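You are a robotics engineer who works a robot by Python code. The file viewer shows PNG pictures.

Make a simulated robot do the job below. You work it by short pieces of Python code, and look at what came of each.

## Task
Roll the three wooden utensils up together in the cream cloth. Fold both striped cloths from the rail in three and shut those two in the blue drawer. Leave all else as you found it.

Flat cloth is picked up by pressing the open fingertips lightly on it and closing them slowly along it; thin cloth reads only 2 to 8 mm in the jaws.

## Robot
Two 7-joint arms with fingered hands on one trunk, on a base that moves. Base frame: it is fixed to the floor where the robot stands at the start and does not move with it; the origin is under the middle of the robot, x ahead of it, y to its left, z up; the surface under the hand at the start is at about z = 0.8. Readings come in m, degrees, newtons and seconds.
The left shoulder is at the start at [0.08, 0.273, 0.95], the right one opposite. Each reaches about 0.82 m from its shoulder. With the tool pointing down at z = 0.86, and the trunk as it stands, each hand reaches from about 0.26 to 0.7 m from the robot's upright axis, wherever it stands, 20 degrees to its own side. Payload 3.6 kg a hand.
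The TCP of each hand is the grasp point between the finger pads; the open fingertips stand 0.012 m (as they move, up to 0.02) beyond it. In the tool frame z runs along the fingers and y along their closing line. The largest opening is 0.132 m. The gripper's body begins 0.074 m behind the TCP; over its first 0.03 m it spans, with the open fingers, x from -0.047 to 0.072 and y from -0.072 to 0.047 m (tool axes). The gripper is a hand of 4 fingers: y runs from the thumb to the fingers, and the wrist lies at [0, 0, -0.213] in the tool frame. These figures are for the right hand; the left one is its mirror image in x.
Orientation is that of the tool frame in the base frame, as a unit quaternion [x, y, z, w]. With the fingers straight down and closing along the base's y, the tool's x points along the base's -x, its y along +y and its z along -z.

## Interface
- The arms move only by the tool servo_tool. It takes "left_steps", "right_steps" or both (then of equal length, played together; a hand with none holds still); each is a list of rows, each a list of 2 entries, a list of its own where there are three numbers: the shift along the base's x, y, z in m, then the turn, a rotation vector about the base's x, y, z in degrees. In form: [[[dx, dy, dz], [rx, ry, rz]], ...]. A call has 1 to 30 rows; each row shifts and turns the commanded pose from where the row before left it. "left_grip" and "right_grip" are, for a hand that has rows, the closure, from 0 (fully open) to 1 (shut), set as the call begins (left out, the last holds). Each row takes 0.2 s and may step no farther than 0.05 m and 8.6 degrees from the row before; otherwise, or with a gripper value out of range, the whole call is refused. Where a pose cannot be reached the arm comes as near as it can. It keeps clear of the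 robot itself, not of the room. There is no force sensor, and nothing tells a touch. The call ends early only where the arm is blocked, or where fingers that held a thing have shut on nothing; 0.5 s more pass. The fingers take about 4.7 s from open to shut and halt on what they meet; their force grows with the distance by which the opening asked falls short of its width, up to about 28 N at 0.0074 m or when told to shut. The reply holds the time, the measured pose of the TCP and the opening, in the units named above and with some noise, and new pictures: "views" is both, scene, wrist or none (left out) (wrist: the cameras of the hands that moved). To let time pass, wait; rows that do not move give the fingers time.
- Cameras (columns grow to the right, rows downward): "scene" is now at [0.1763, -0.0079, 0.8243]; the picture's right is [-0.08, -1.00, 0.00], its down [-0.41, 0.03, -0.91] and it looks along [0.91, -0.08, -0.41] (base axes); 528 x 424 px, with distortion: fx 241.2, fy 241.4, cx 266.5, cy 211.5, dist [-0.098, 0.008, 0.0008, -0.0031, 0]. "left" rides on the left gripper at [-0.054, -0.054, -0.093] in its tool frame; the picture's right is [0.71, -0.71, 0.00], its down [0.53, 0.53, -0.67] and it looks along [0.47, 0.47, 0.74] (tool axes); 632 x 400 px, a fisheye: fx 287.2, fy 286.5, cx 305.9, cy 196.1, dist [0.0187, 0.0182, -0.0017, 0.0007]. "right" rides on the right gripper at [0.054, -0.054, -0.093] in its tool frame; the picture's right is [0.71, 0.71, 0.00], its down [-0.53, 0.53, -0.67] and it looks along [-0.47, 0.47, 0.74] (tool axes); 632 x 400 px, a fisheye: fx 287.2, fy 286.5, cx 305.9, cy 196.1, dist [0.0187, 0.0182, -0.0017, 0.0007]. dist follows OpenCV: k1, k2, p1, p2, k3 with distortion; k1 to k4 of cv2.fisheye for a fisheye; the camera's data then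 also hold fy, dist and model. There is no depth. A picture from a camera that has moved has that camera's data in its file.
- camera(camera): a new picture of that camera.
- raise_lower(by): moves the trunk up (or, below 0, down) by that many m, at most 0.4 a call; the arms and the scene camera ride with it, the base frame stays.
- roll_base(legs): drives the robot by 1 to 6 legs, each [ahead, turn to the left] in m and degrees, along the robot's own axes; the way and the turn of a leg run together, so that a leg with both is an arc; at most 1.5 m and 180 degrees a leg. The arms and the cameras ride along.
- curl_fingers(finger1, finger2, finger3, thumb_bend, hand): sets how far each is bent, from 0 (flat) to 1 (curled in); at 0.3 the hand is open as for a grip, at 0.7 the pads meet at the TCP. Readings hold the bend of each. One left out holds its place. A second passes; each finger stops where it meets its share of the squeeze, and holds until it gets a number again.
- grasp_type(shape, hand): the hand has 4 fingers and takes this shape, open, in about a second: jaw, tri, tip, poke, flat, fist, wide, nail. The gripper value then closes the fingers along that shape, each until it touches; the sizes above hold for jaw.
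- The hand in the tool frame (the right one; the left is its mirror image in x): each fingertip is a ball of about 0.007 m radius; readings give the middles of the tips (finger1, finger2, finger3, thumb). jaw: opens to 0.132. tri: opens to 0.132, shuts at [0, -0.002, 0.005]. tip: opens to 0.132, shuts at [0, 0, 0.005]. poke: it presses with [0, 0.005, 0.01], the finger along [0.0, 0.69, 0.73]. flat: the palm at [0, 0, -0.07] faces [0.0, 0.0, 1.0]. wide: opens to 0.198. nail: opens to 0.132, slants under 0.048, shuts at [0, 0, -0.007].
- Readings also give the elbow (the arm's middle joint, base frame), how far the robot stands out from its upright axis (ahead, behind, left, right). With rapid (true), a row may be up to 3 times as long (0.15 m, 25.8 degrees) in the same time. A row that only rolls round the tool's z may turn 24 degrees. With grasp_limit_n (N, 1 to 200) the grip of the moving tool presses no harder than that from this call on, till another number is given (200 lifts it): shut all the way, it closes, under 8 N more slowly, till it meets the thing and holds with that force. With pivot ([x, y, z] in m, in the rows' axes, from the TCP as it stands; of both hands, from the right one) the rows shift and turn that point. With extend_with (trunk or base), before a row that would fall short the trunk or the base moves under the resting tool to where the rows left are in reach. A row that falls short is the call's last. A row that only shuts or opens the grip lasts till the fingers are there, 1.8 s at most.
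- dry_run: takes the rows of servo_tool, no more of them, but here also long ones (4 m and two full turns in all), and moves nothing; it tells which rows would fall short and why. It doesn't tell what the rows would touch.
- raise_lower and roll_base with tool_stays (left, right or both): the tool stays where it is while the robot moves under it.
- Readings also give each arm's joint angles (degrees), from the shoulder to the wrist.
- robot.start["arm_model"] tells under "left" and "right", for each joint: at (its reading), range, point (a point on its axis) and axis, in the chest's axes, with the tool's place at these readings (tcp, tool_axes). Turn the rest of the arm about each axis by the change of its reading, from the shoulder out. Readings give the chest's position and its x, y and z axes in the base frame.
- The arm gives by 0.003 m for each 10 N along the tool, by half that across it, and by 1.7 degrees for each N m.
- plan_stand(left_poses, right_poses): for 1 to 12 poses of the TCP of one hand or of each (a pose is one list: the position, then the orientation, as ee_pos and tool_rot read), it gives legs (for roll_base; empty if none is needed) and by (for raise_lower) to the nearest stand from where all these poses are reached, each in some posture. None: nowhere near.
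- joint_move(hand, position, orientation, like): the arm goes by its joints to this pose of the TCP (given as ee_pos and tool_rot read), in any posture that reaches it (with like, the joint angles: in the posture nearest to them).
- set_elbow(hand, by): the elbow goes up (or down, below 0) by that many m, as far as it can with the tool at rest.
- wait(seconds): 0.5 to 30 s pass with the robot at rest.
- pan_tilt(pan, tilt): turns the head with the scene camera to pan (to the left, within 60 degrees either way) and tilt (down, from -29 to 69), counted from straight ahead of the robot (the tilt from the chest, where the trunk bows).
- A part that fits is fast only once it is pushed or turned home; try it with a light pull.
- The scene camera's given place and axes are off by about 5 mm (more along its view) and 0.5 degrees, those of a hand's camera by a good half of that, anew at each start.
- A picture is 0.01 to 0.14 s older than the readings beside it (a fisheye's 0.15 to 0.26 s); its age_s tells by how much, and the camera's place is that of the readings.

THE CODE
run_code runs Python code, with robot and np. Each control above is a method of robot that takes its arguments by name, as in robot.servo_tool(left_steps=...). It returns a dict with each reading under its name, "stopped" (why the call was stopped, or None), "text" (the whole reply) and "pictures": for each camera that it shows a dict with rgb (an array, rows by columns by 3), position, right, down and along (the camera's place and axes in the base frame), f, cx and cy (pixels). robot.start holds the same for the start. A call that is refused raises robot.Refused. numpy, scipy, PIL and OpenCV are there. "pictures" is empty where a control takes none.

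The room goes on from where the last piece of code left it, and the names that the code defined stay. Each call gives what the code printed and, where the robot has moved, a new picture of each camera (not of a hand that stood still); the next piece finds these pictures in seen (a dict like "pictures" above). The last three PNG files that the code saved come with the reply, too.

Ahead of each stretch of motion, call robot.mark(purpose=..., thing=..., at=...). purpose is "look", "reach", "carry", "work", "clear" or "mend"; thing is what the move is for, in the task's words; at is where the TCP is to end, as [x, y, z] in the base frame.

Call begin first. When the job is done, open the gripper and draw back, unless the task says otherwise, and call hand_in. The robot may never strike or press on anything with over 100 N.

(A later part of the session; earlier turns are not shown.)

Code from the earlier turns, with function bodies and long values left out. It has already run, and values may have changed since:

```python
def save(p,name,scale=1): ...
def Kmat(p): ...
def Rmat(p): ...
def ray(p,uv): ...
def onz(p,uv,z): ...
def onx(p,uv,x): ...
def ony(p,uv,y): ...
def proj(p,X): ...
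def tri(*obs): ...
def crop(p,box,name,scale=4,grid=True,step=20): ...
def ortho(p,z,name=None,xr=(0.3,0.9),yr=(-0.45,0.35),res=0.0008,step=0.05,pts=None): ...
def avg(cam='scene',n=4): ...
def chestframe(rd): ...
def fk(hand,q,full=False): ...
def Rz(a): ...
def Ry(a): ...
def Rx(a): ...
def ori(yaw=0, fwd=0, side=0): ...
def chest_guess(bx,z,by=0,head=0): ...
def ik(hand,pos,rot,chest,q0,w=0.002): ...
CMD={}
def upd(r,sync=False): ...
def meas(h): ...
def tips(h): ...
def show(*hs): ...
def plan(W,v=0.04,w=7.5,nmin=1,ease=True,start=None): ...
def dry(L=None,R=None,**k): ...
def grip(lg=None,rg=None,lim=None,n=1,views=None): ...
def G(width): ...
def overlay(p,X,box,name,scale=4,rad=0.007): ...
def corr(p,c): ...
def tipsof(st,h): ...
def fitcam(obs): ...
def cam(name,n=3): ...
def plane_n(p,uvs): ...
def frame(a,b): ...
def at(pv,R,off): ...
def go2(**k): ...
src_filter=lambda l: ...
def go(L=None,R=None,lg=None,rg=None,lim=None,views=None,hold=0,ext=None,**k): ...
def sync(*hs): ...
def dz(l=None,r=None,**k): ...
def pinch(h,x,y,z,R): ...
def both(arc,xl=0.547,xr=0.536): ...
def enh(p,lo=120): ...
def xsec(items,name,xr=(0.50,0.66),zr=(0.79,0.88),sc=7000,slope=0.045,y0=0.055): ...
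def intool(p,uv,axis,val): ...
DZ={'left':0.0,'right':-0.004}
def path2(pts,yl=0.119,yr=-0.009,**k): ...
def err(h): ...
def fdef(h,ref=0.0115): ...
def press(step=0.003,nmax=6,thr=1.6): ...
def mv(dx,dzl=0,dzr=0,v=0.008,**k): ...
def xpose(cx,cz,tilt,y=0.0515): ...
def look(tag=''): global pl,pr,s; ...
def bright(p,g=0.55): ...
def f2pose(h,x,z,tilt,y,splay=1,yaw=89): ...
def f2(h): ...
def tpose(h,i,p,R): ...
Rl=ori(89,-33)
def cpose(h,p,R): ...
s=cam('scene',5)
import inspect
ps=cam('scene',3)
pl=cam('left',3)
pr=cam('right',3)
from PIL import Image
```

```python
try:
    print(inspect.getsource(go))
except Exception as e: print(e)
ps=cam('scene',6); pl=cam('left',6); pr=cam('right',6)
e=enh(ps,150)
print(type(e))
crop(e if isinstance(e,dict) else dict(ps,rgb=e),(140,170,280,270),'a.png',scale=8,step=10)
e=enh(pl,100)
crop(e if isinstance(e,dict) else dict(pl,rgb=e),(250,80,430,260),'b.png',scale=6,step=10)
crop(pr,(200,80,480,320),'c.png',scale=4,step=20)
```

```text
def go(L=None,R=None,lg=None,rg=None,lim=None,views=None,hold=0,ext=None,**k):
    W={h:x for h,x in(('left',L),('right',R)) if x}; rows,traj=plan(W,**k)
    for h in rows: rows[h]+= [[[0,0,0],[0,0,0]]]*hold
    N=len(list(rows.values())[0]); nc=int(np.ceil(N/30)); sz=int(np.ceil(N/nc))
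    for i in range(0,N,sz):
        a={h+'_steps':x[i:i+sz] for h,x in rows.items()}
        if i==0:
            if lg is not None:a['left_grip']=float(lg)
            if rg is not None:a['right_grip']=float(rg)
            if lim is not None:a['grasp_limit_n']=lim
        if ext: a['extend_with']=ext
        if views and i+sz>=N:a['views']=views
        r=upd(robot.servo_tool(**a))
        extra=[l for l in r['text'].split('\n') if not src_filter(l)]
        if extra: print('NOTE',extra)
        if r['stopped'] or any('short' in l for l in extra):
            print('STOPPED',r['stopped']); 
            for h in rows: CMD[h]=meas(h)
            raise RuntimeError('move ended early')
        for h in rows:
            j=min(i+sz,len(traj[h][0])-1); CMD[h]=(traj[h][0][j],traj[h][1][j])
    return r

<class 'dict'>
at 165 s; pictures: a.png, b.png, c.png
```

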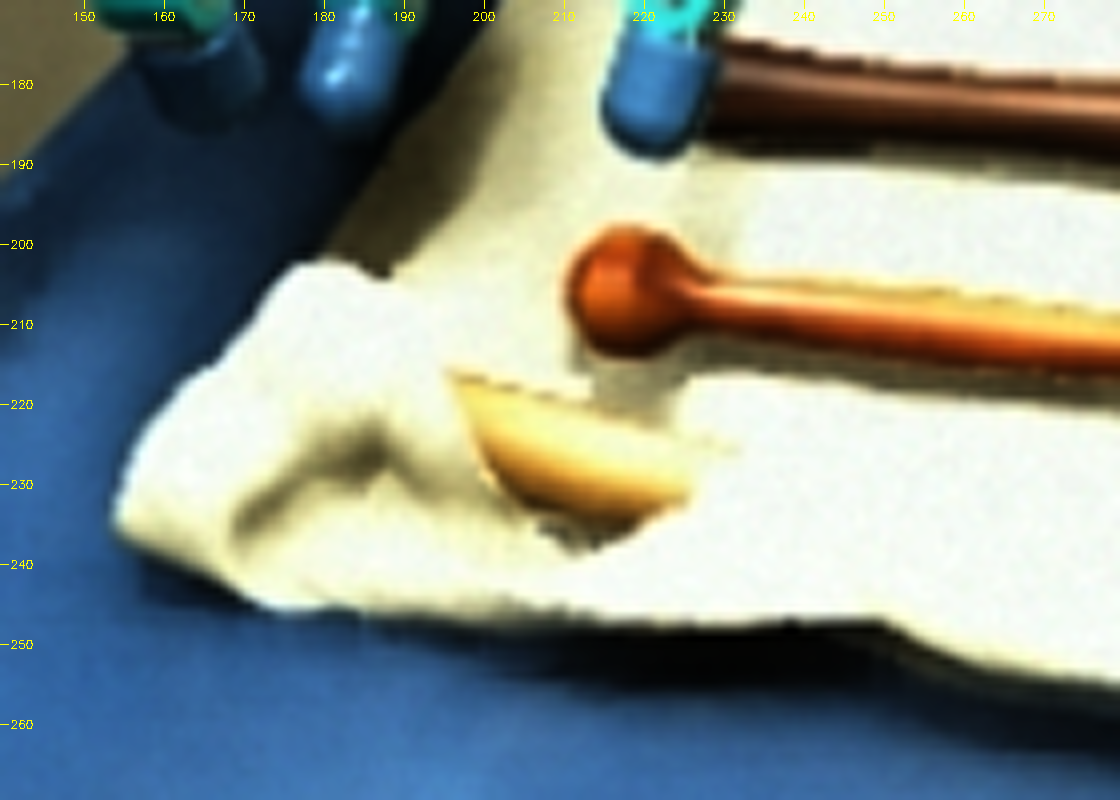

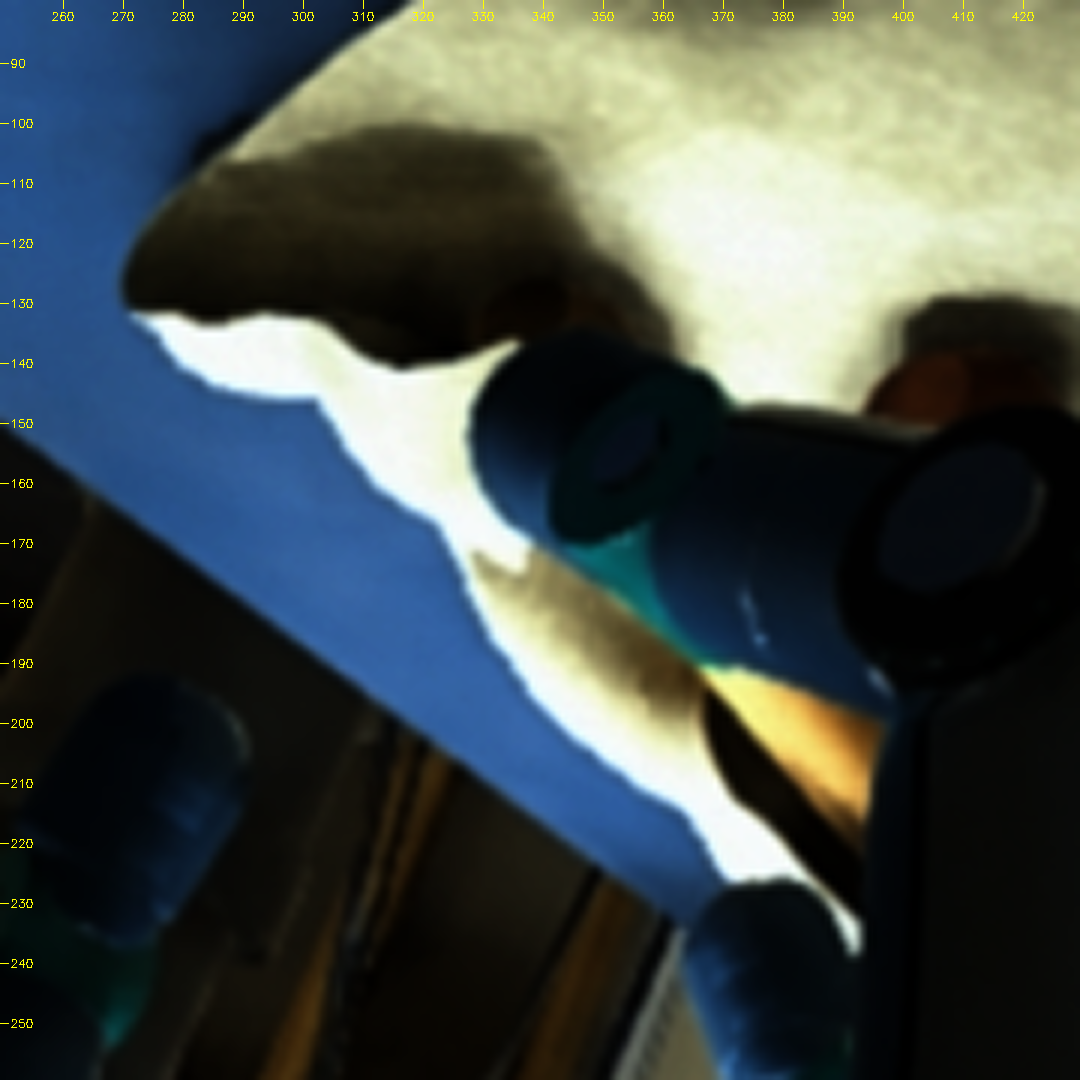

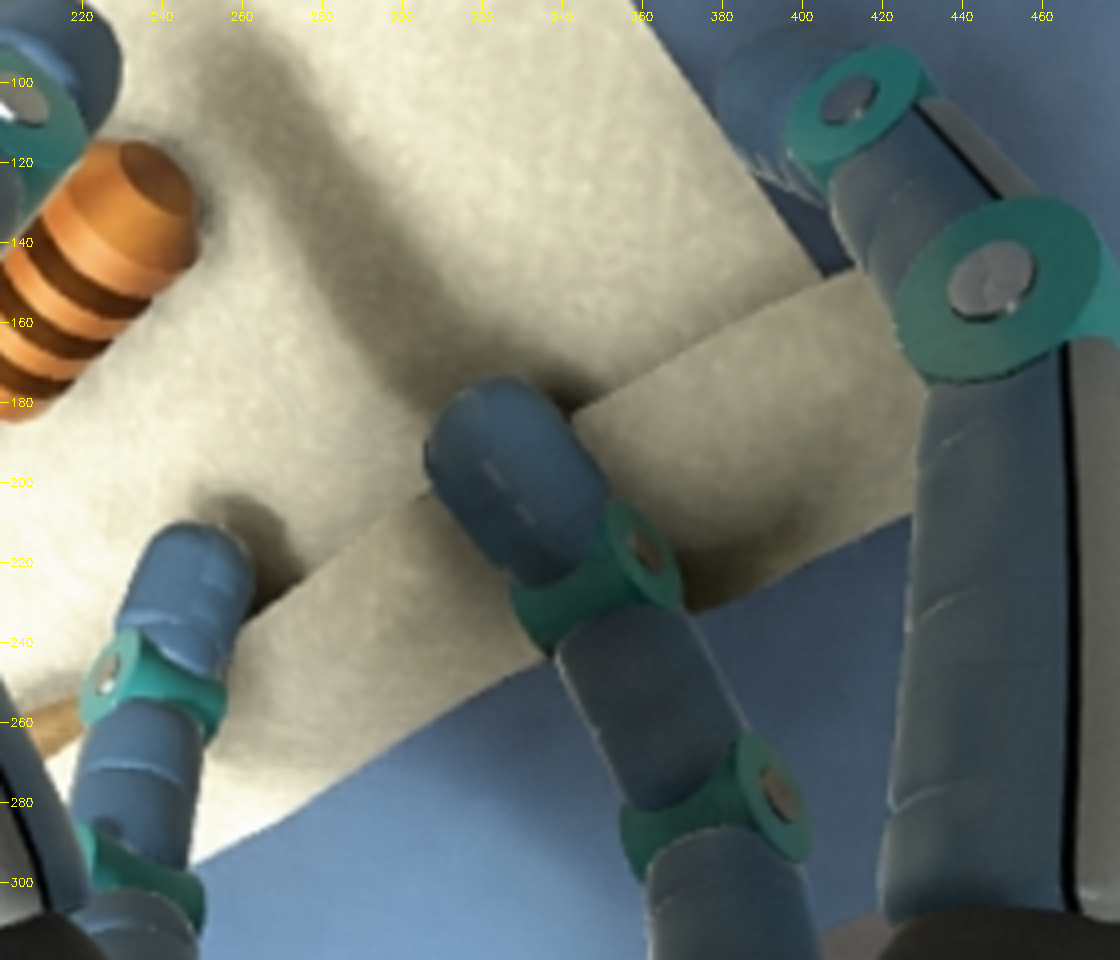

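```python
A=np.array([(154,235),(155,228),(158,222),(162,217),(167,214.5),(170,210),(174,205),(177,202.5),(181,202),(187,204),(192,208),(195,215)],float)
B=np.array([(271,128),(272,131),(284,133.5),(295,132),(303,133),(310,139),(317,141),(327,140),(336,136.5)],float)
def dens(A,n=8):
    return np.vstack([np.linspace(A[i],A[i+1],n,endpoint=False) for i in range(len(A)-1)])
Ad=dens(A)
print(tri((ps,A[0]),(pl,B[0])))
for b in B:
    best=[]
    for a in Ad:
        X,e=tri((ps,a),(pl,b)); best.append((np.max(e),a,X))
    best.sort(key=lambda t:t[0]); print(b,np.round(best[0][0],4),best[0][1].round(0),best[0][2].round(4))
for z in (0.81,0.82,0.83):
    print(z,[onz(ps,a,z).round(3).tolist() for a in A[[7,9,11]]])
print(tips('left'))
```

```text
(array([0.4926, 0.178 , 0.8152]), [0.0011, 0.0011])
[271. 128.] 0.0 [156. 226.] [0.5028 0.1799 0.8209]
[272. 131.] 0.0001 [157. 224.] [0.5036 0.1787 0.8227]
[284.  133.5] 0.0001 [163. 216.] [0.5152 0.1751 0.8261]
[295. 132.] 0.0 [168. 213.] [0.5231 0.1725 0.8258]
[303. 133.] 0.0001 [172. 208.] [0.5304 0.1709 0.8278]
[310. 139.] 0.0001 [175. 204.] [0.5347 0.1677 0.831 ]
[317. 141.] 0.0001 [178. 202.] [0.5383 0.1653 0.8316]
[327. 140.] 0.0 [181. 202.] [0.5422 0.1624 0.8299]
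[336.  136.5] 0.0001 [184. 203.] [0.545  0.1601 0.8265]
0.81 [[0.566, 0.184, 0.81], [0.564, 0.168, 0.81], [0.542, 0.147, 0.81]]
0.82 [[0.553, 0.175, 0.82], [0.552, 0.16, 0.82], [0.53, 0.14, 0.82]]
0.83 [[0.54, 0.167, 0.83], [0.539, 0.153, 0.83], [0.519, 0.134, 0.83]]
[[0.5488 0.2268 0.86  ]
 [0.5311 0.1667 0.8713]
 [0.5476 0.1053 0.861 ]
 [0.5649 0.1658 0.8492]]
at 165 s; pictures: none, as the robot has not moved
```

```python
RL=ori(89,-33)
a=tpose('left',3,(0.563,0.165,0.8135),RL); b=tpose('left',3,(0.540,0.165,0.8125),RL)
robot.mark(purpose='reach',thing='cream cloth',at=b[0].tolist())
go(L=[a,b],v=[0.016,0.009])
show('left'); print(tips('left'))
ps=cam('scene',4); pl=cam('left',4)
crop(enh(ps,100),(130,150,280,270),'a.png',scale=7,step=10)
crop(enh(pl,40),(200,60,440,280),'b.png',scale=4,step=20)
```

```text
left pos [0.5262 0.1645 0.8286] err mm [ 0.2 -0.7  0.6] deg [-0.1 -0.2  0. ] w 0.0832 fingers bend [0.07, 0.62, 0.1, 0.62] 
   q [88.0, 22.5, -97.5, 65.6, -58.1, 90.0, 40.9] elbow [0.4381, 0.3389, 1.121] 
   tips(tool) [[-0.0954, 0.0004, -0.0087], [-0.0003, 0.0202, 0.0051], [0.0919, -0.0002, -0.007], [-0.0002, -0.0202, 0.0054]]
t 166.8 stopped None chest [0.1513, -0.0088, 1.1281] base [0.1451, -0.0086, 11.8]
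[[0.5319 0.2599 0.835 ]
 [0.5065 0.1652 0.8352]
 [0.5288 0.0726 0.8354]
 [0.5403 0.1643 0.8131]]
at 167 s; pictures: scene, left, a.png, b.png
```

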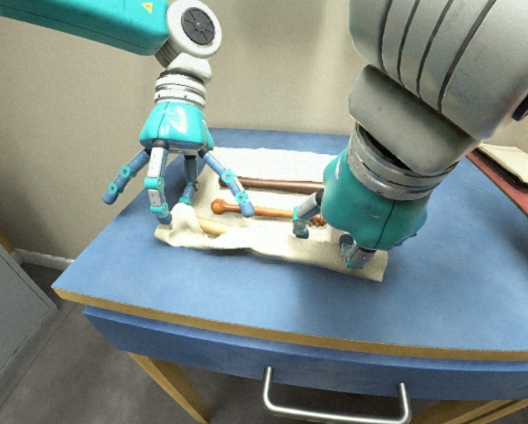

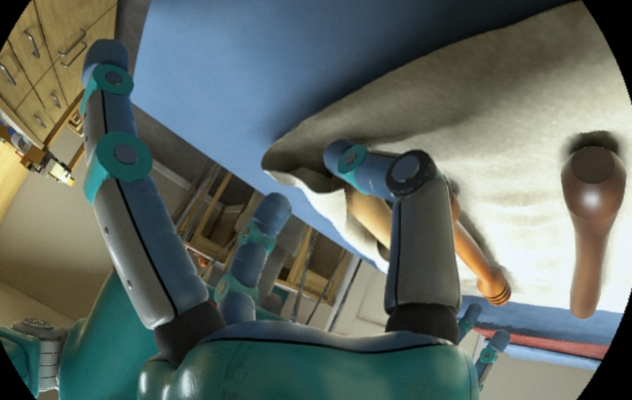

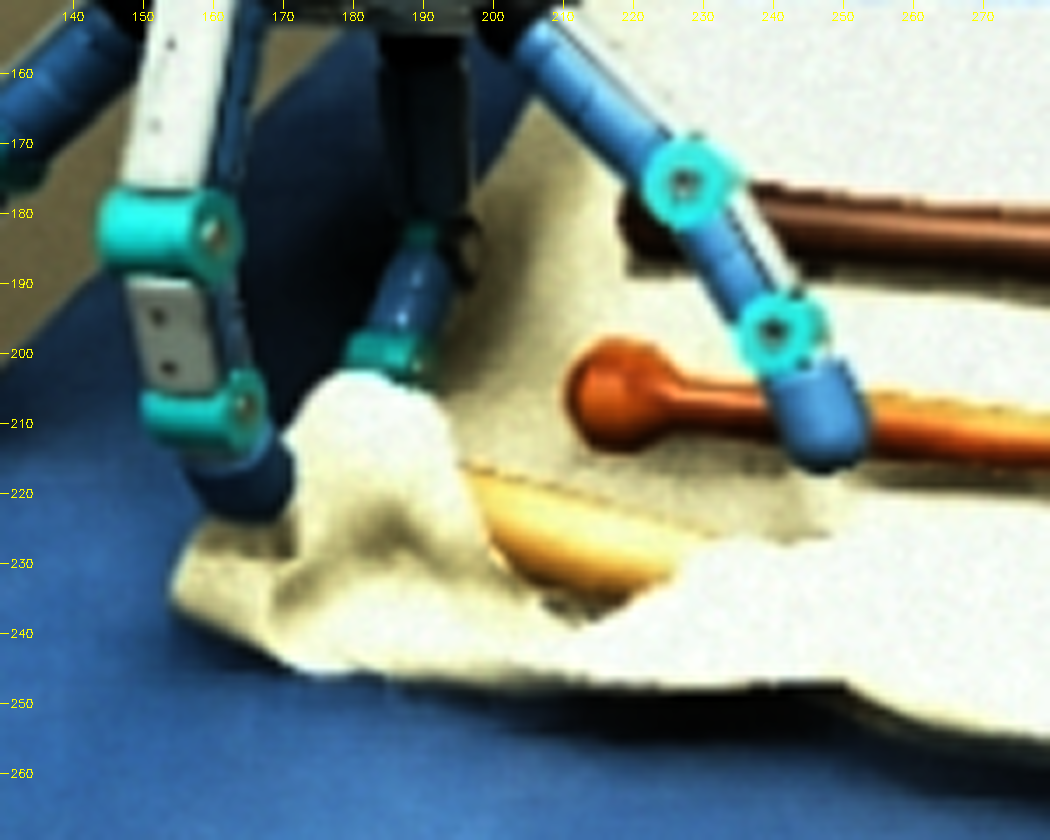

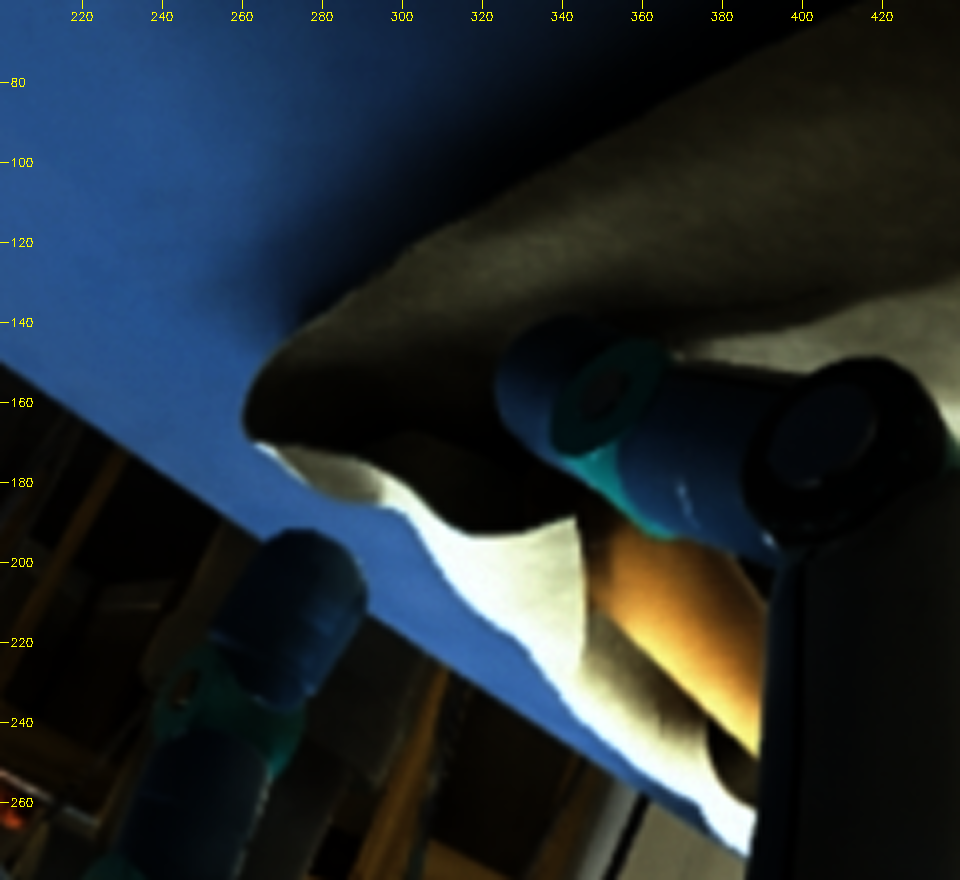

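```python
A=np.array([(154,235),(155,228),(158,222),(162,217),(167,214.5),(170,211),(174,205),(177,202.7),(181,202),(187,204),(191,206),(193,211),(195,218),(199,228)],float)
B=np.array([(264,170),(286,173),(298,179),(306,187),(316,193),(330,192.5),(343,189),(345,200),(346,213),(344,230)],float)
Ad=dens(A)
for b in B:
    best=[]
    for a in Ad:
        X,e=tri((ps,a),(pl,b)); best.append((np.max(e),a,X))
    best.sort(key=lambda t:t[0]); print(b,np.round(best[0][0],4),best[0][1].round(0),best[0][2].round(4))
T=tips('left')
for t in T: print(t.round(4), np.round(proj(pl,t),1), np.round(proj(ps,t),1))
c=(T[1]+T[3])/2; print('centre',c,proj(pl,c),proj(ps,c))
crop(pl,(240,110,400,260),'b.png',scale=6,step=20)
```

```text
[264. 170.] 0.0001 [158. 223.] [0.5061 0.1789 0.8229]
[286. 173.] 0.0 [166. 215.] [0.5206 0.1742 0.8243]
[298. 179.] 0.0 [170. 210.] [0.5275 0.1711 0.8267]
[306. 187.] 0.0002 [173. 206.] [0.5318 0.1687 0.8297]
[316. 193.] 0.0001 [177. 203.] [0.537  0.166  0.8316]
[330.  192.5] 0.0001 [180. 202.] [0.5416 0.1629 0.8301]
[343. 189.] 0.0 [184. 203.] [0.5444 0.1599 0.8269]
[345. 200.] 0.0002 [186. 204.] [0.5413 0.1549 0.8285]
[346. 213.] 0.0 [190. 206.] [0.536  0.1474 0.8302]
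[344. 230.] 0.0011 [191. 206.] [0.5302 0.1417 0.8349]
[0.5319 0.2599 0.835 ] [101.   55.4] [110.  197.9]
[0.5065 0.1652 0.8352] [275.4 206.8] [165.6 215.7]
[0.5288 0.0726 0.8354] [413.2 280.5] [246.1 210.6]
[0.5403 0.1643 0.8131] [339.8 156.8] [181.8 212.8]
centre [0.5234 0.1647 0.8242] [305.3699 183.4787] [174.2144 214.1876]
at 167 s; pictures: b.png
```

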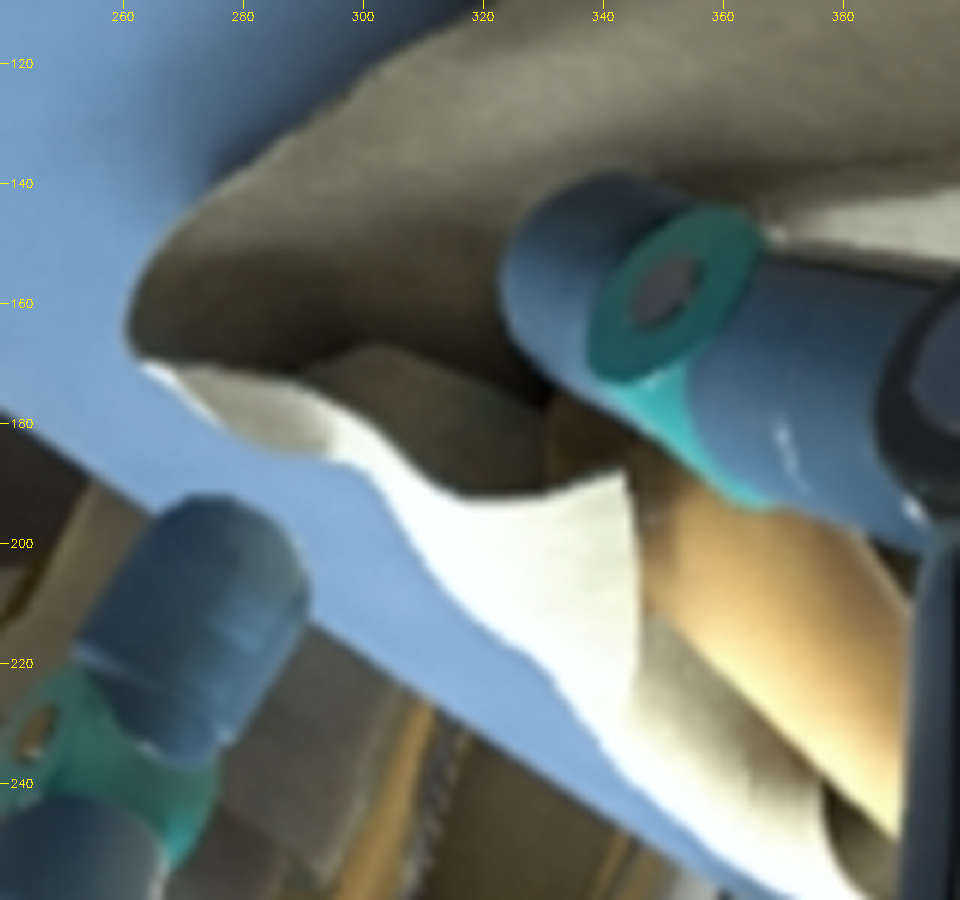

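```python
robot.mark(purpose='reach',thing='cream cloth',at=[0.528,0.162,0.831])
go(L=[(CMD['left'][0]+[0.002,-0.003,0.003],None)],v=0.005,ease=False)
r=upd(robot.curl_fingers(finger2=0.8,thumb_bend=0.8,hand='left'))
show('left')
ps=cam('scene',4); pl=cam('left',4)
crop(enh(ps,100),(130,150,280,270),'a.png',scale=7,step=10)
crop(pl,(200,60,440,280),'b.png',scale=4,step=20)
```

```text
left pos [0.5276 0.1617 0.8315] err mm [-0.4 -0.5  0.5] deg [-0.1 -0.2  0. ] w 0.0804 fingers bend [0.08, 0.7, 0.04, 0.71] 
   q [88.3, 22.1, -97.3, 65.2, -57.9, 90.4, 41.0] elbow [0.4391, 0.336, 1.122] 
   tips(tool) [[-0.0954, 0.0004, -0.0087], [0.0006, 0.0091, 0.0015], [0.0966, 0.0008, -0.0117], [0.0, -0.0027, 0.0017]]
t 168.5 stopped None chest [0.1513, -0.0088, 1.1281] base [0.1451, -0.0086, 11.8]
at 169 s; pictures: scene, left, a.png, b.png
```

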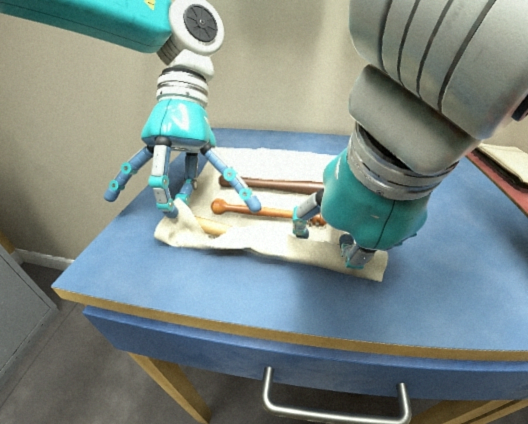

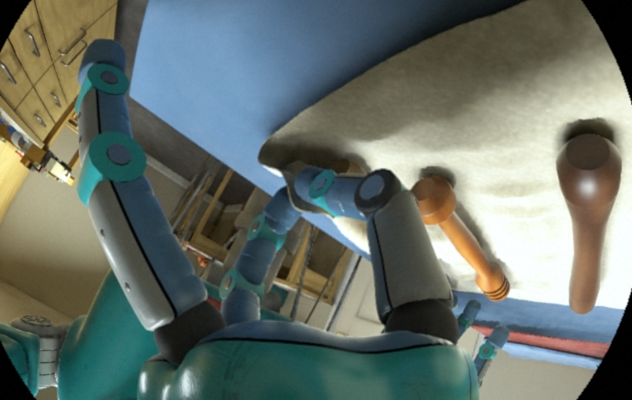

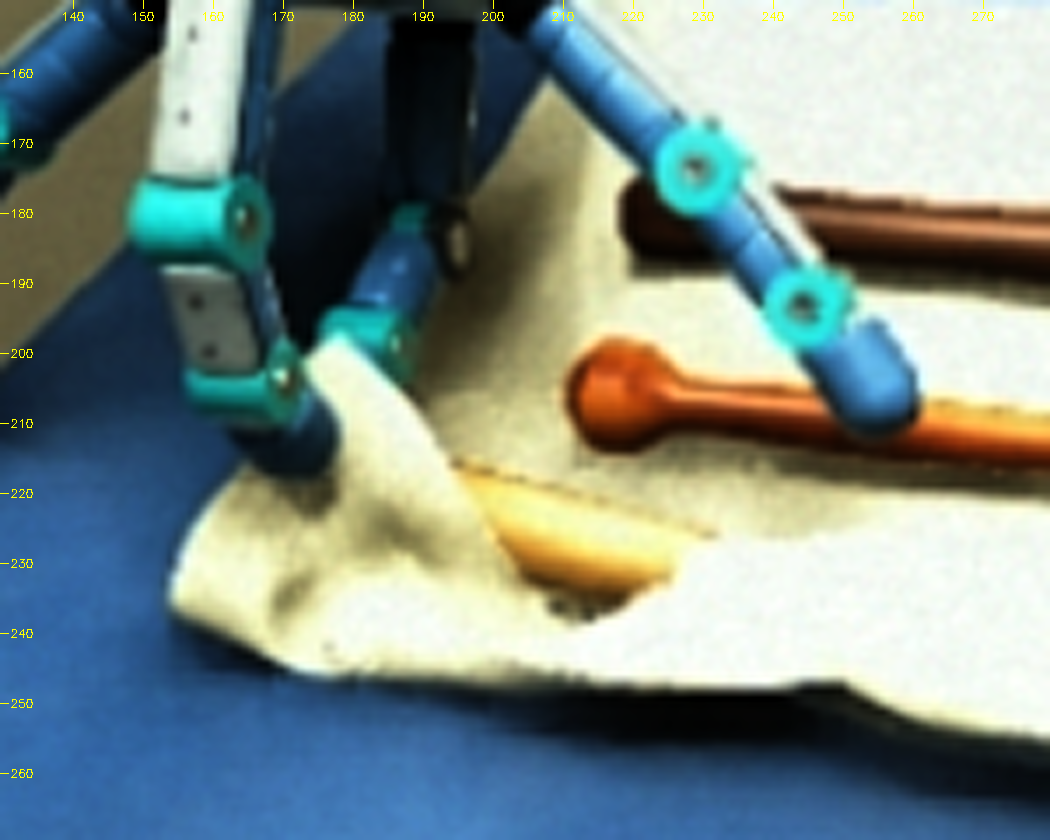

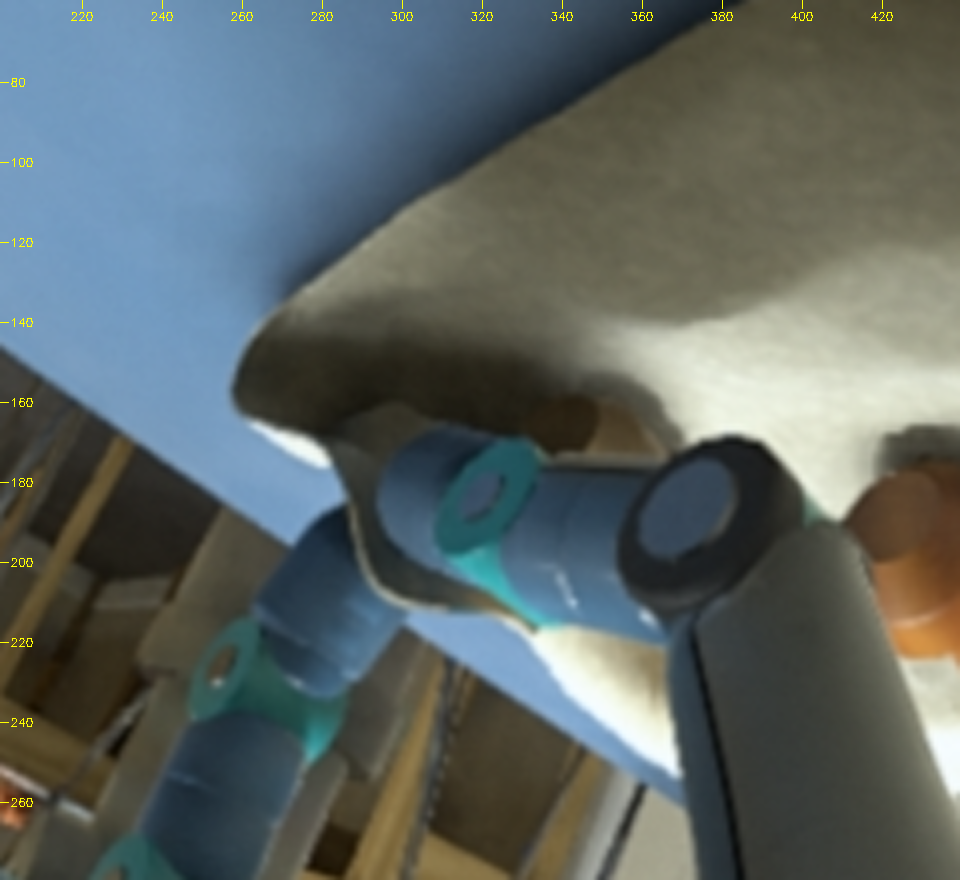

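```python
t=cpose('left',(0.506,0.181,0.853),ori(89,-25))
robot.mark(purpose='work',thing='cream cloth',at=t[0].tolist())
go(L=[t],v=0.012,w=3)
show('left')
ps=cam('scene',4); pl=cam('left',4); pr=cam('right',4)
crop(enh(ps,100),(120,130,420,300),'a.png',scale=4,step=20)
crop(pl,(180,60,500,340),'b.png',scale=3,step=20)
```

```text
left pos [0.5079 0.1802 0.8583] err mm [-0.2 -0.8  0.8] deg [-0.2  0.1 -0.1] w 0.0804 fingers bend [0.08, 0.7, 0.04, 0.71] 
   q [93.4, 33.1, -98.5, 85.1, -60.6, 81.2, 48.8] elbow [0.4251, 0.3831, 1.1657] 
   tips(tool) [[-0.0954, 0.0004, -0.0087], [0.0006, 0.0091, 0.0015], [0.0966, 0.0008, -0.0117], [0.0, -0.0027, 0.0017]]
t 169.9 stopped None chest [0.1511, -0.0086, 1.1267] base [0.1451, -0.0086, 11.8]
at 170 s; pictures: scene, left, a.png, b.png
```

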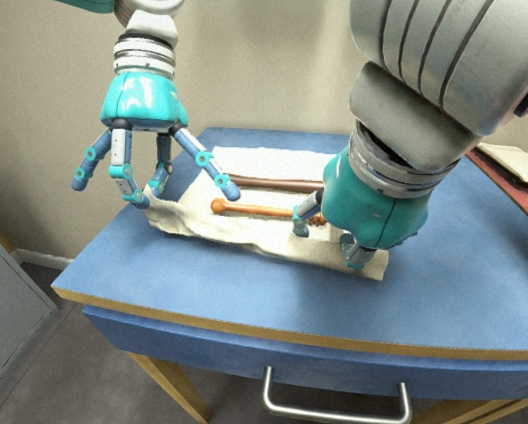

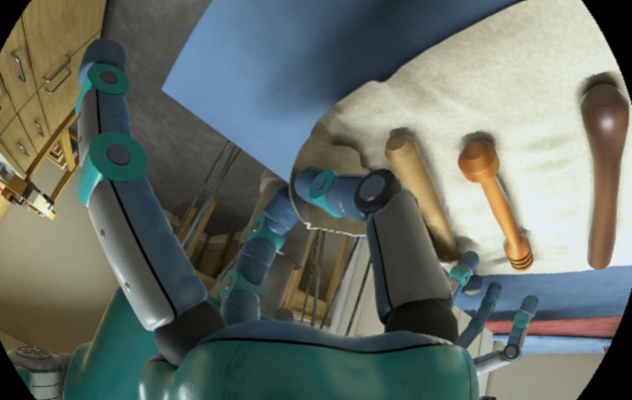

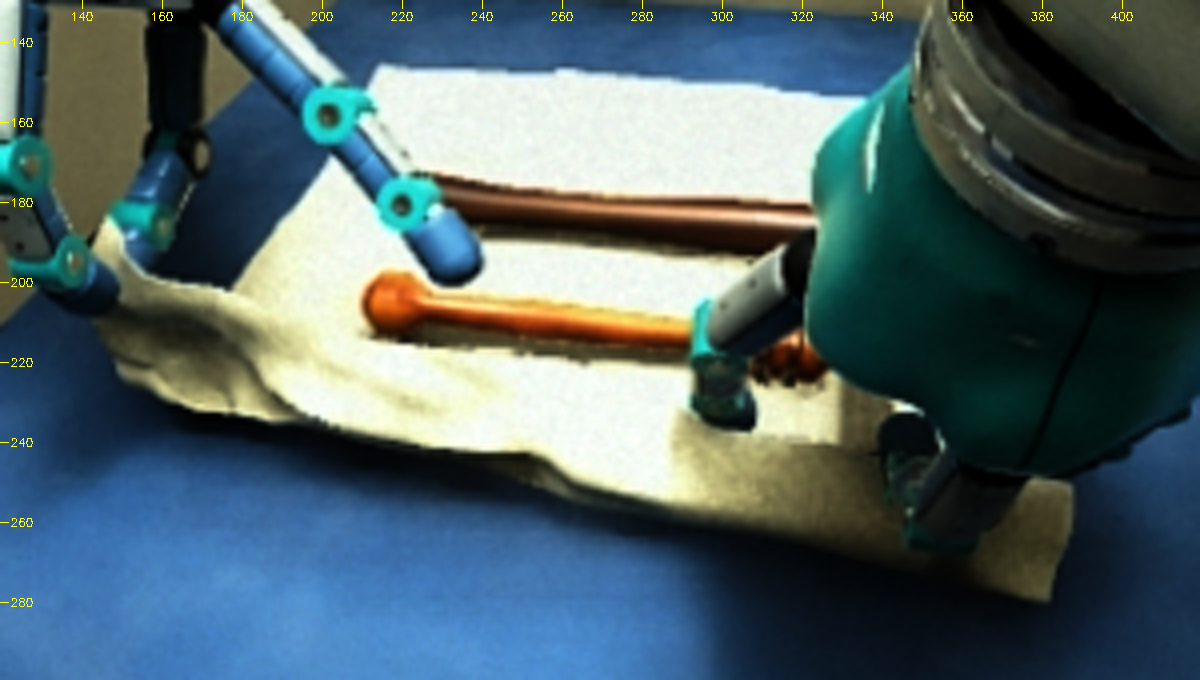

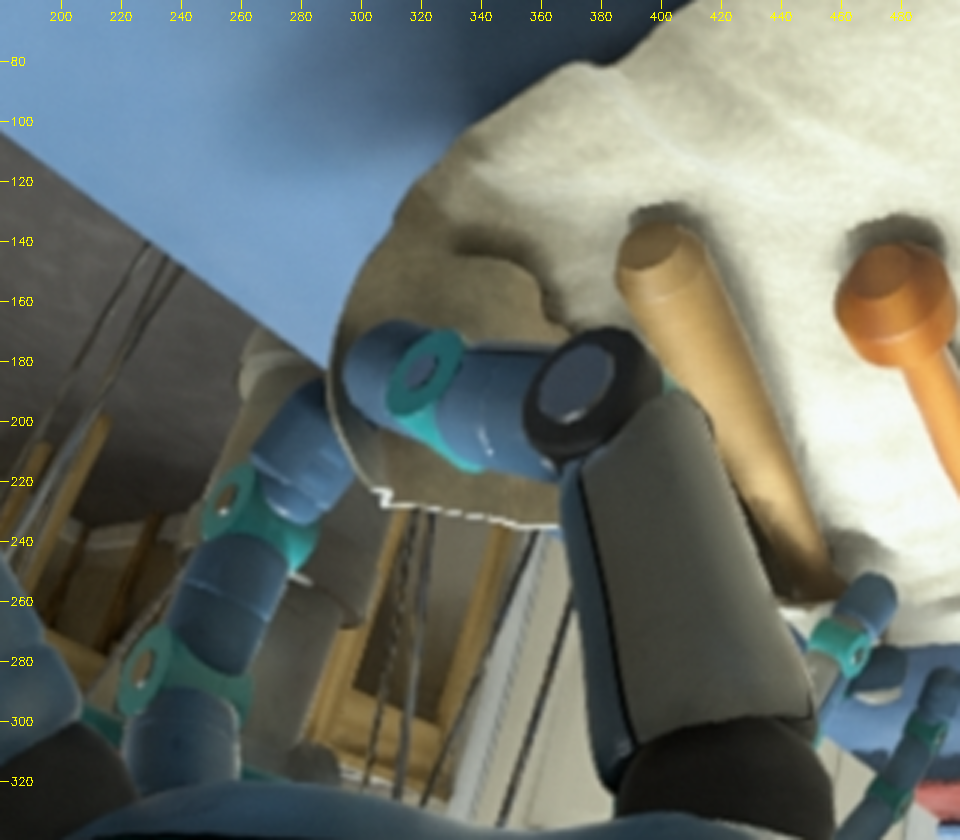

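```python
for nm,uv in dict(S_l=(401,146),D_l=(477,158),D_r=(519,256),M_l=(604,108),M_r=(598,258)).items():
    print(nm,onz(pl,uv,0.812).round(4))
for nm,uv in dict(D_l=(218,205),D_m=(270,210),M_l=(232,181),M_m=(280,183.5),M_r=(320,186.5)).items():
    print(nm,onz(ps,uv,0.812).round(4))
def thumbpose(h,p,tilt,r=0.0245,yaw=89,zt=0.0065):
    R=ori(yaw,tilt); return (np.array(p)+[0,0,DZ[h]]-R.apply([0,-r,zt]),R)
pth=[(CMD['right'][0]+[0.008,0,0.028],ori(89,20)),thumbpose('right',(0.62,0.02,0.862),-15),thumbpose('right',(0.657,0.04,0.84),-22),thumbpose('right',(0.655,0.04,0.8125),-22),thumbpose('right',(0.585,0.04,0.812),-34)]
print(dry(R=pth))
print(G(0.035))
```

```text
S_l [0.5282 0.1459 0.812 ]
D_l [0.5612 0.12   0.812 ]
D_r [ 0.5544 -0.016   0.812 ]
M_l [0.6302 0.1272 0.812 ]
M_r [ 0.6247 -0.0464  0.812 ]
D_l [0.5636 0.1206 0.812 ]
D_m [0.5621 0.0477 0.812 ]
M_l [0.629  0.1173 0.812 ]
M_m [0.6318 0.0405 0.812 ]
M_r [ 0.6319 -0.022   0.812 ]
rows 11 every row is in reach
right fingertips at the last pose, as now bent (base frame): [[0.561, -0.005, 0.818], [0.564, 0.041, 0.83], [0.563, 0.086, 0.818], [0.609, 0.039, 0.793]]
{'stopped': None, 'text': 'every row is in reach\nright fingertips at the last pose, as now bent (base frame): [[0.561, -0.005, 0.818], [0.564, 0.041, 0.83], [0.563, 0.086, 0.818], [0.609, 0.039, 0.793]]', 'every row is in reach': '', 'right fingertips at the last pose, as now bent (base frame)': [[0.561, -0.005, 0.818], [0.564, 0.041, 0.83], [0.563, 0.086, 0.818], [0.609, 0.039, 0.793]], 'pictures': {}}
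0.7348484848484849
at 170 s; pictures: scene
```

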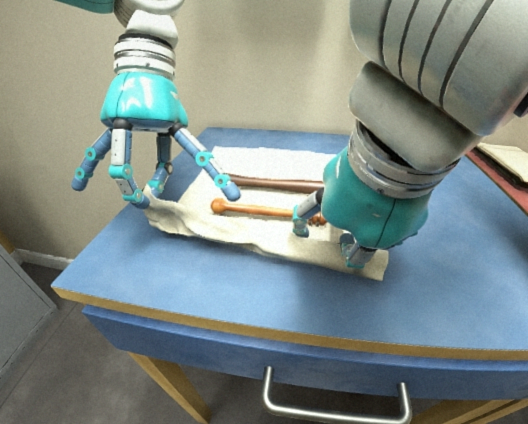

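```python
robot.mark(purpose='reach',thing='wooden utensils (muddler)',at=pth[2][0].tolist())
go(R=[pth[0],pth[1],thumbpose('right',(0.657,0.04,0.845),-22)],rg=G(0.035),lim=15,v=[0.02,0.03,0.02],w=6)
show('right'); print(tips('right'))
ps=cam('scene',4); pl=cam('left',4); pr=cam('right',4)
crop(enh(ps,100),(120,130,420,300),'a.png',scale=4,step=20)
```

```text
right pos [0.6368 0.0408 0.8563] err mm [0.1 0.4 0.1] deg [0.  0.2 0.1] w 0.0353 tip bend [0.06, 0.6, 0.06, 0.59] 
   q [83.6, 17.0, -76.0, 48.7, -75.1, 93.7, 59.4] elbow [0.5461, -0.1889, 1.0971] 
   tips(tool) [[0.0948, 0.0005, -0.0085], [0.0003, 0.0242, 0.0052], [-0.0944, 0.0005, -0.0084], [0.0004, -0.0242, 0.005]]
t 172.9 stopped None chest [0.1515, -0.0086, 1.1267] base [0.1451, -0.0086, 11.8]
[[ 0.6382 -0.054   0.8649]
 [ 0.6124  0.0409  0.8606]
 [ 0.6409  0.1352  0.8637]
 [ 0.6573  0.04    0.8425]]
at 173 s; pictures: scene, right, a.png
```

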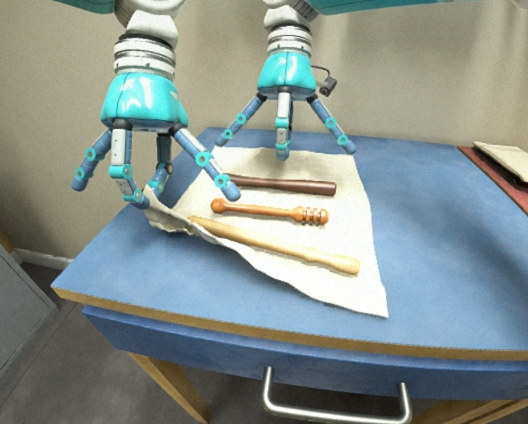

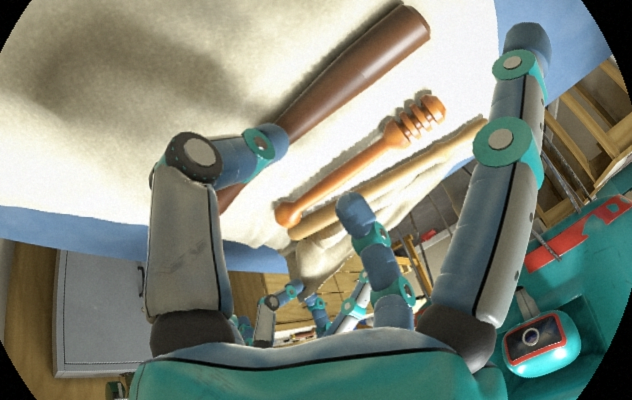

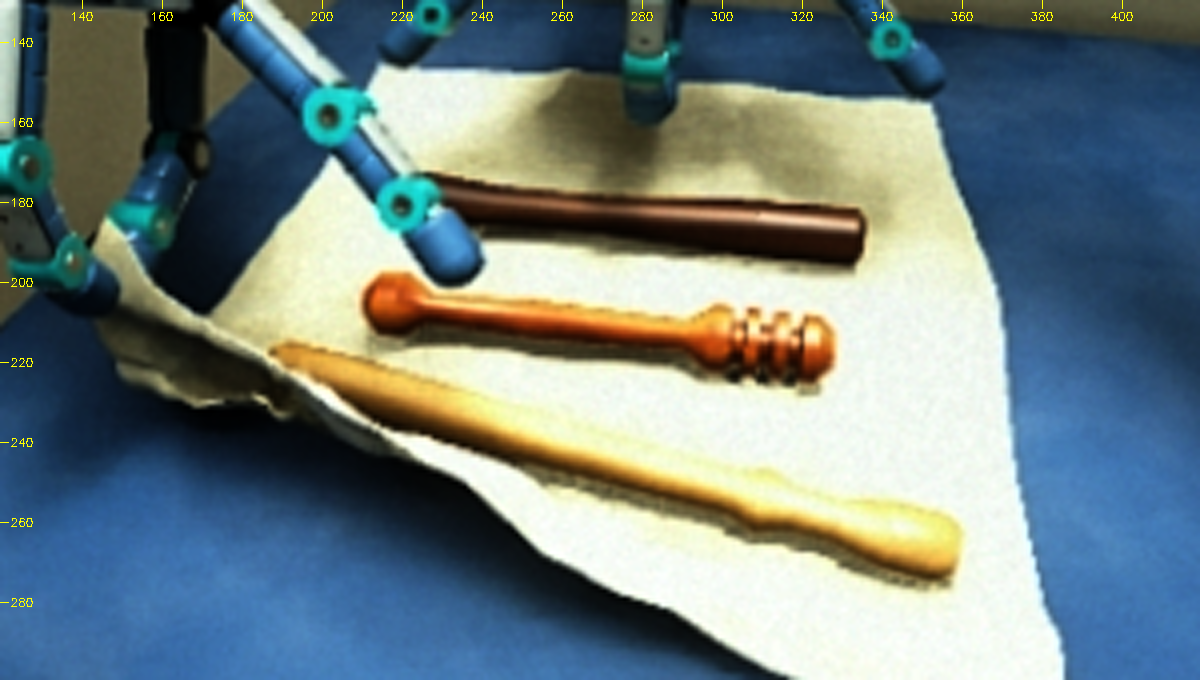

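```python
p1=thumbpose('right',(0.654,0.043,0.8135),-22,r=0.0242,zt=0.005); p2=thumbpose('right',(0.615,0.044,0.812),-30,r=0.0242,zt=0.005)
robot.mark(purpose='work',thing='wooden utensils (gather them)',at=p2[0].tolist())
go(R=[p1,p2],v=[0.014,0.008],w=4)
show('right'); print(tips('right'))
ps=cam('scene',3)
crop(enh(ps,60),(120,130,420,330),'a.png',scale=4,step=20)
```

```text
right pos [0.5969 0.0444 0.8242] err mm [ 0.4 -0.  -0.2] deg [-0.1  0.3  0.1] w 0.0353 tip bend [0.06, 0.6, 0.06, 0.59] 
   q [79.0, 14.8, -75.9, 48.6, -72.2, 94.6, 60.0] elbow [0.5391, -0.187, 1.0691] 
   tips(tool) [[0.0948, 0.0005, -0.0085], [0.0003, 0.0242, 0.0052], [-0.0944, 0.0005, -0.0084], [0.0004, -0.0242, 0.005]]
t 175.1 stopped None chest [0.1515, -0.0086, 1.1267] base [0.1451, -0.0086, 11.8]
[[ 0.5995 -0.0504  0.8328]
 [ 0.5734  0.0445  0.8319]
 [ 0.6019  0.1388  0.8307]
 [ 0.6153  0.0436  0.8077]]
at 175 s; pictures: scene, right, a.png
```

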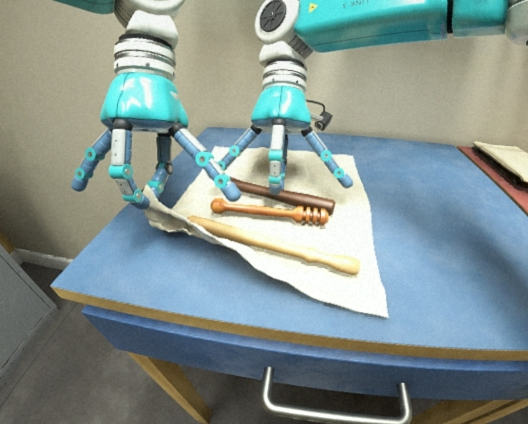

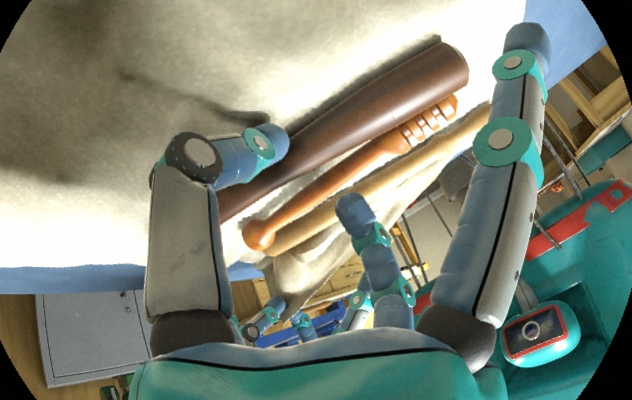

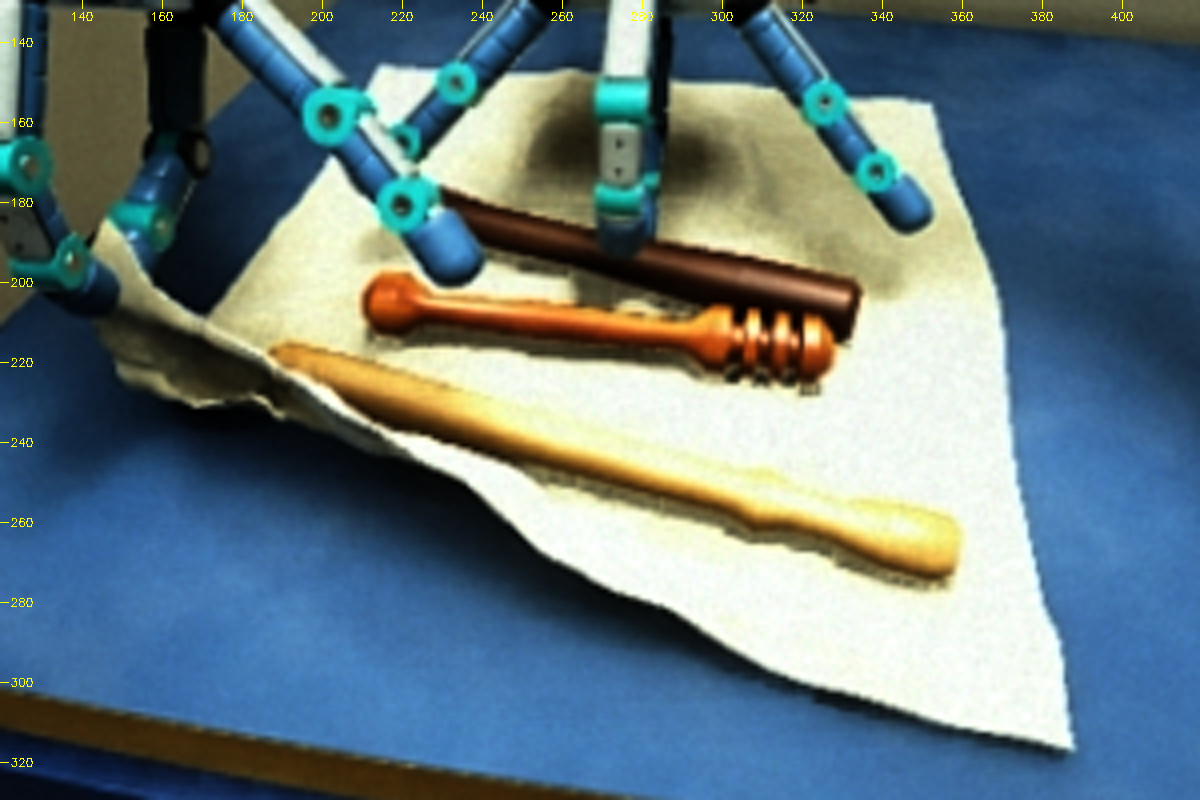

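```python
def thumbposeR(h,p,R,r=0.0242,zt=0.005): return (np.array(p)+[0,0,DZ[h]]-R.apply([0,-r,zt]),R)
print([onz(ps,uv,0.812).round(3).tolist() for uv in [(236,183),(280,195),(330,206)]])
Rr=Rz(-16)*ori(89,-31)
p1=thumbposeR('right',(0.627,0.073,0.8125),Rr); p2=thumbposeR('right',(0.590,0.072,0.812),Rr)
robot.mark(purpose='work',thing='wooden utensils (gather them)',at=p2[0].tolist())
go(R=[p1,p2],v=[0.012,0.008],w=6)
show('right'); print(tips('right'))
ps=cam('scene',3); pl=cam('left',3); pr=cam('right',3)
crop(enh(ps,60),(120,130,420,330),'a.png',scale=4,step=20)
save(pl['rgb'],'l.png') if 0 else Image.fromarray(pl['rgb']).resize((1264,800),Image.LANCZOS).save('l.png')
```

```text
[[0.624, 0.11, 0.812], [0.6, 0.038, 0.812], [0.583, -0.034, 0.812]]
right pos [0.5732 0.0776 0.8245] err mm [ 0.5  0.2 -0.2] deg [0.1 0.1 0.2] w 0.0353 tip bend [0.06, 0.6, 0.06, 0.59] 
   q [76.8, 17.2, -74.2, 58.2, -70.6, 85.4, 80.1] elbow [0.5421, -0.2031, 1.062] 
   tips(tool) [[0.0948, 0.0005, -0.0085], [0.0003, 0.0242, 0.0052], [-0.0944, 0.0005, -0.0084], [0.0004, -0.0242, 0.005]]
t 177.4 stopped None chest [0.1514, -0.0086, 1.1267] base [0.1451, -0.0086, 11.8]
[[ 0.5498 -0.0143  0.8327]
 [ 0.5507  0.0841  0.8326]
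 [ 0.6041  0.167   0.8312]
 [ 0.5904  0.0719  0.8077]]
at 177 s; pictures: scene, right, a.png, l.png
```

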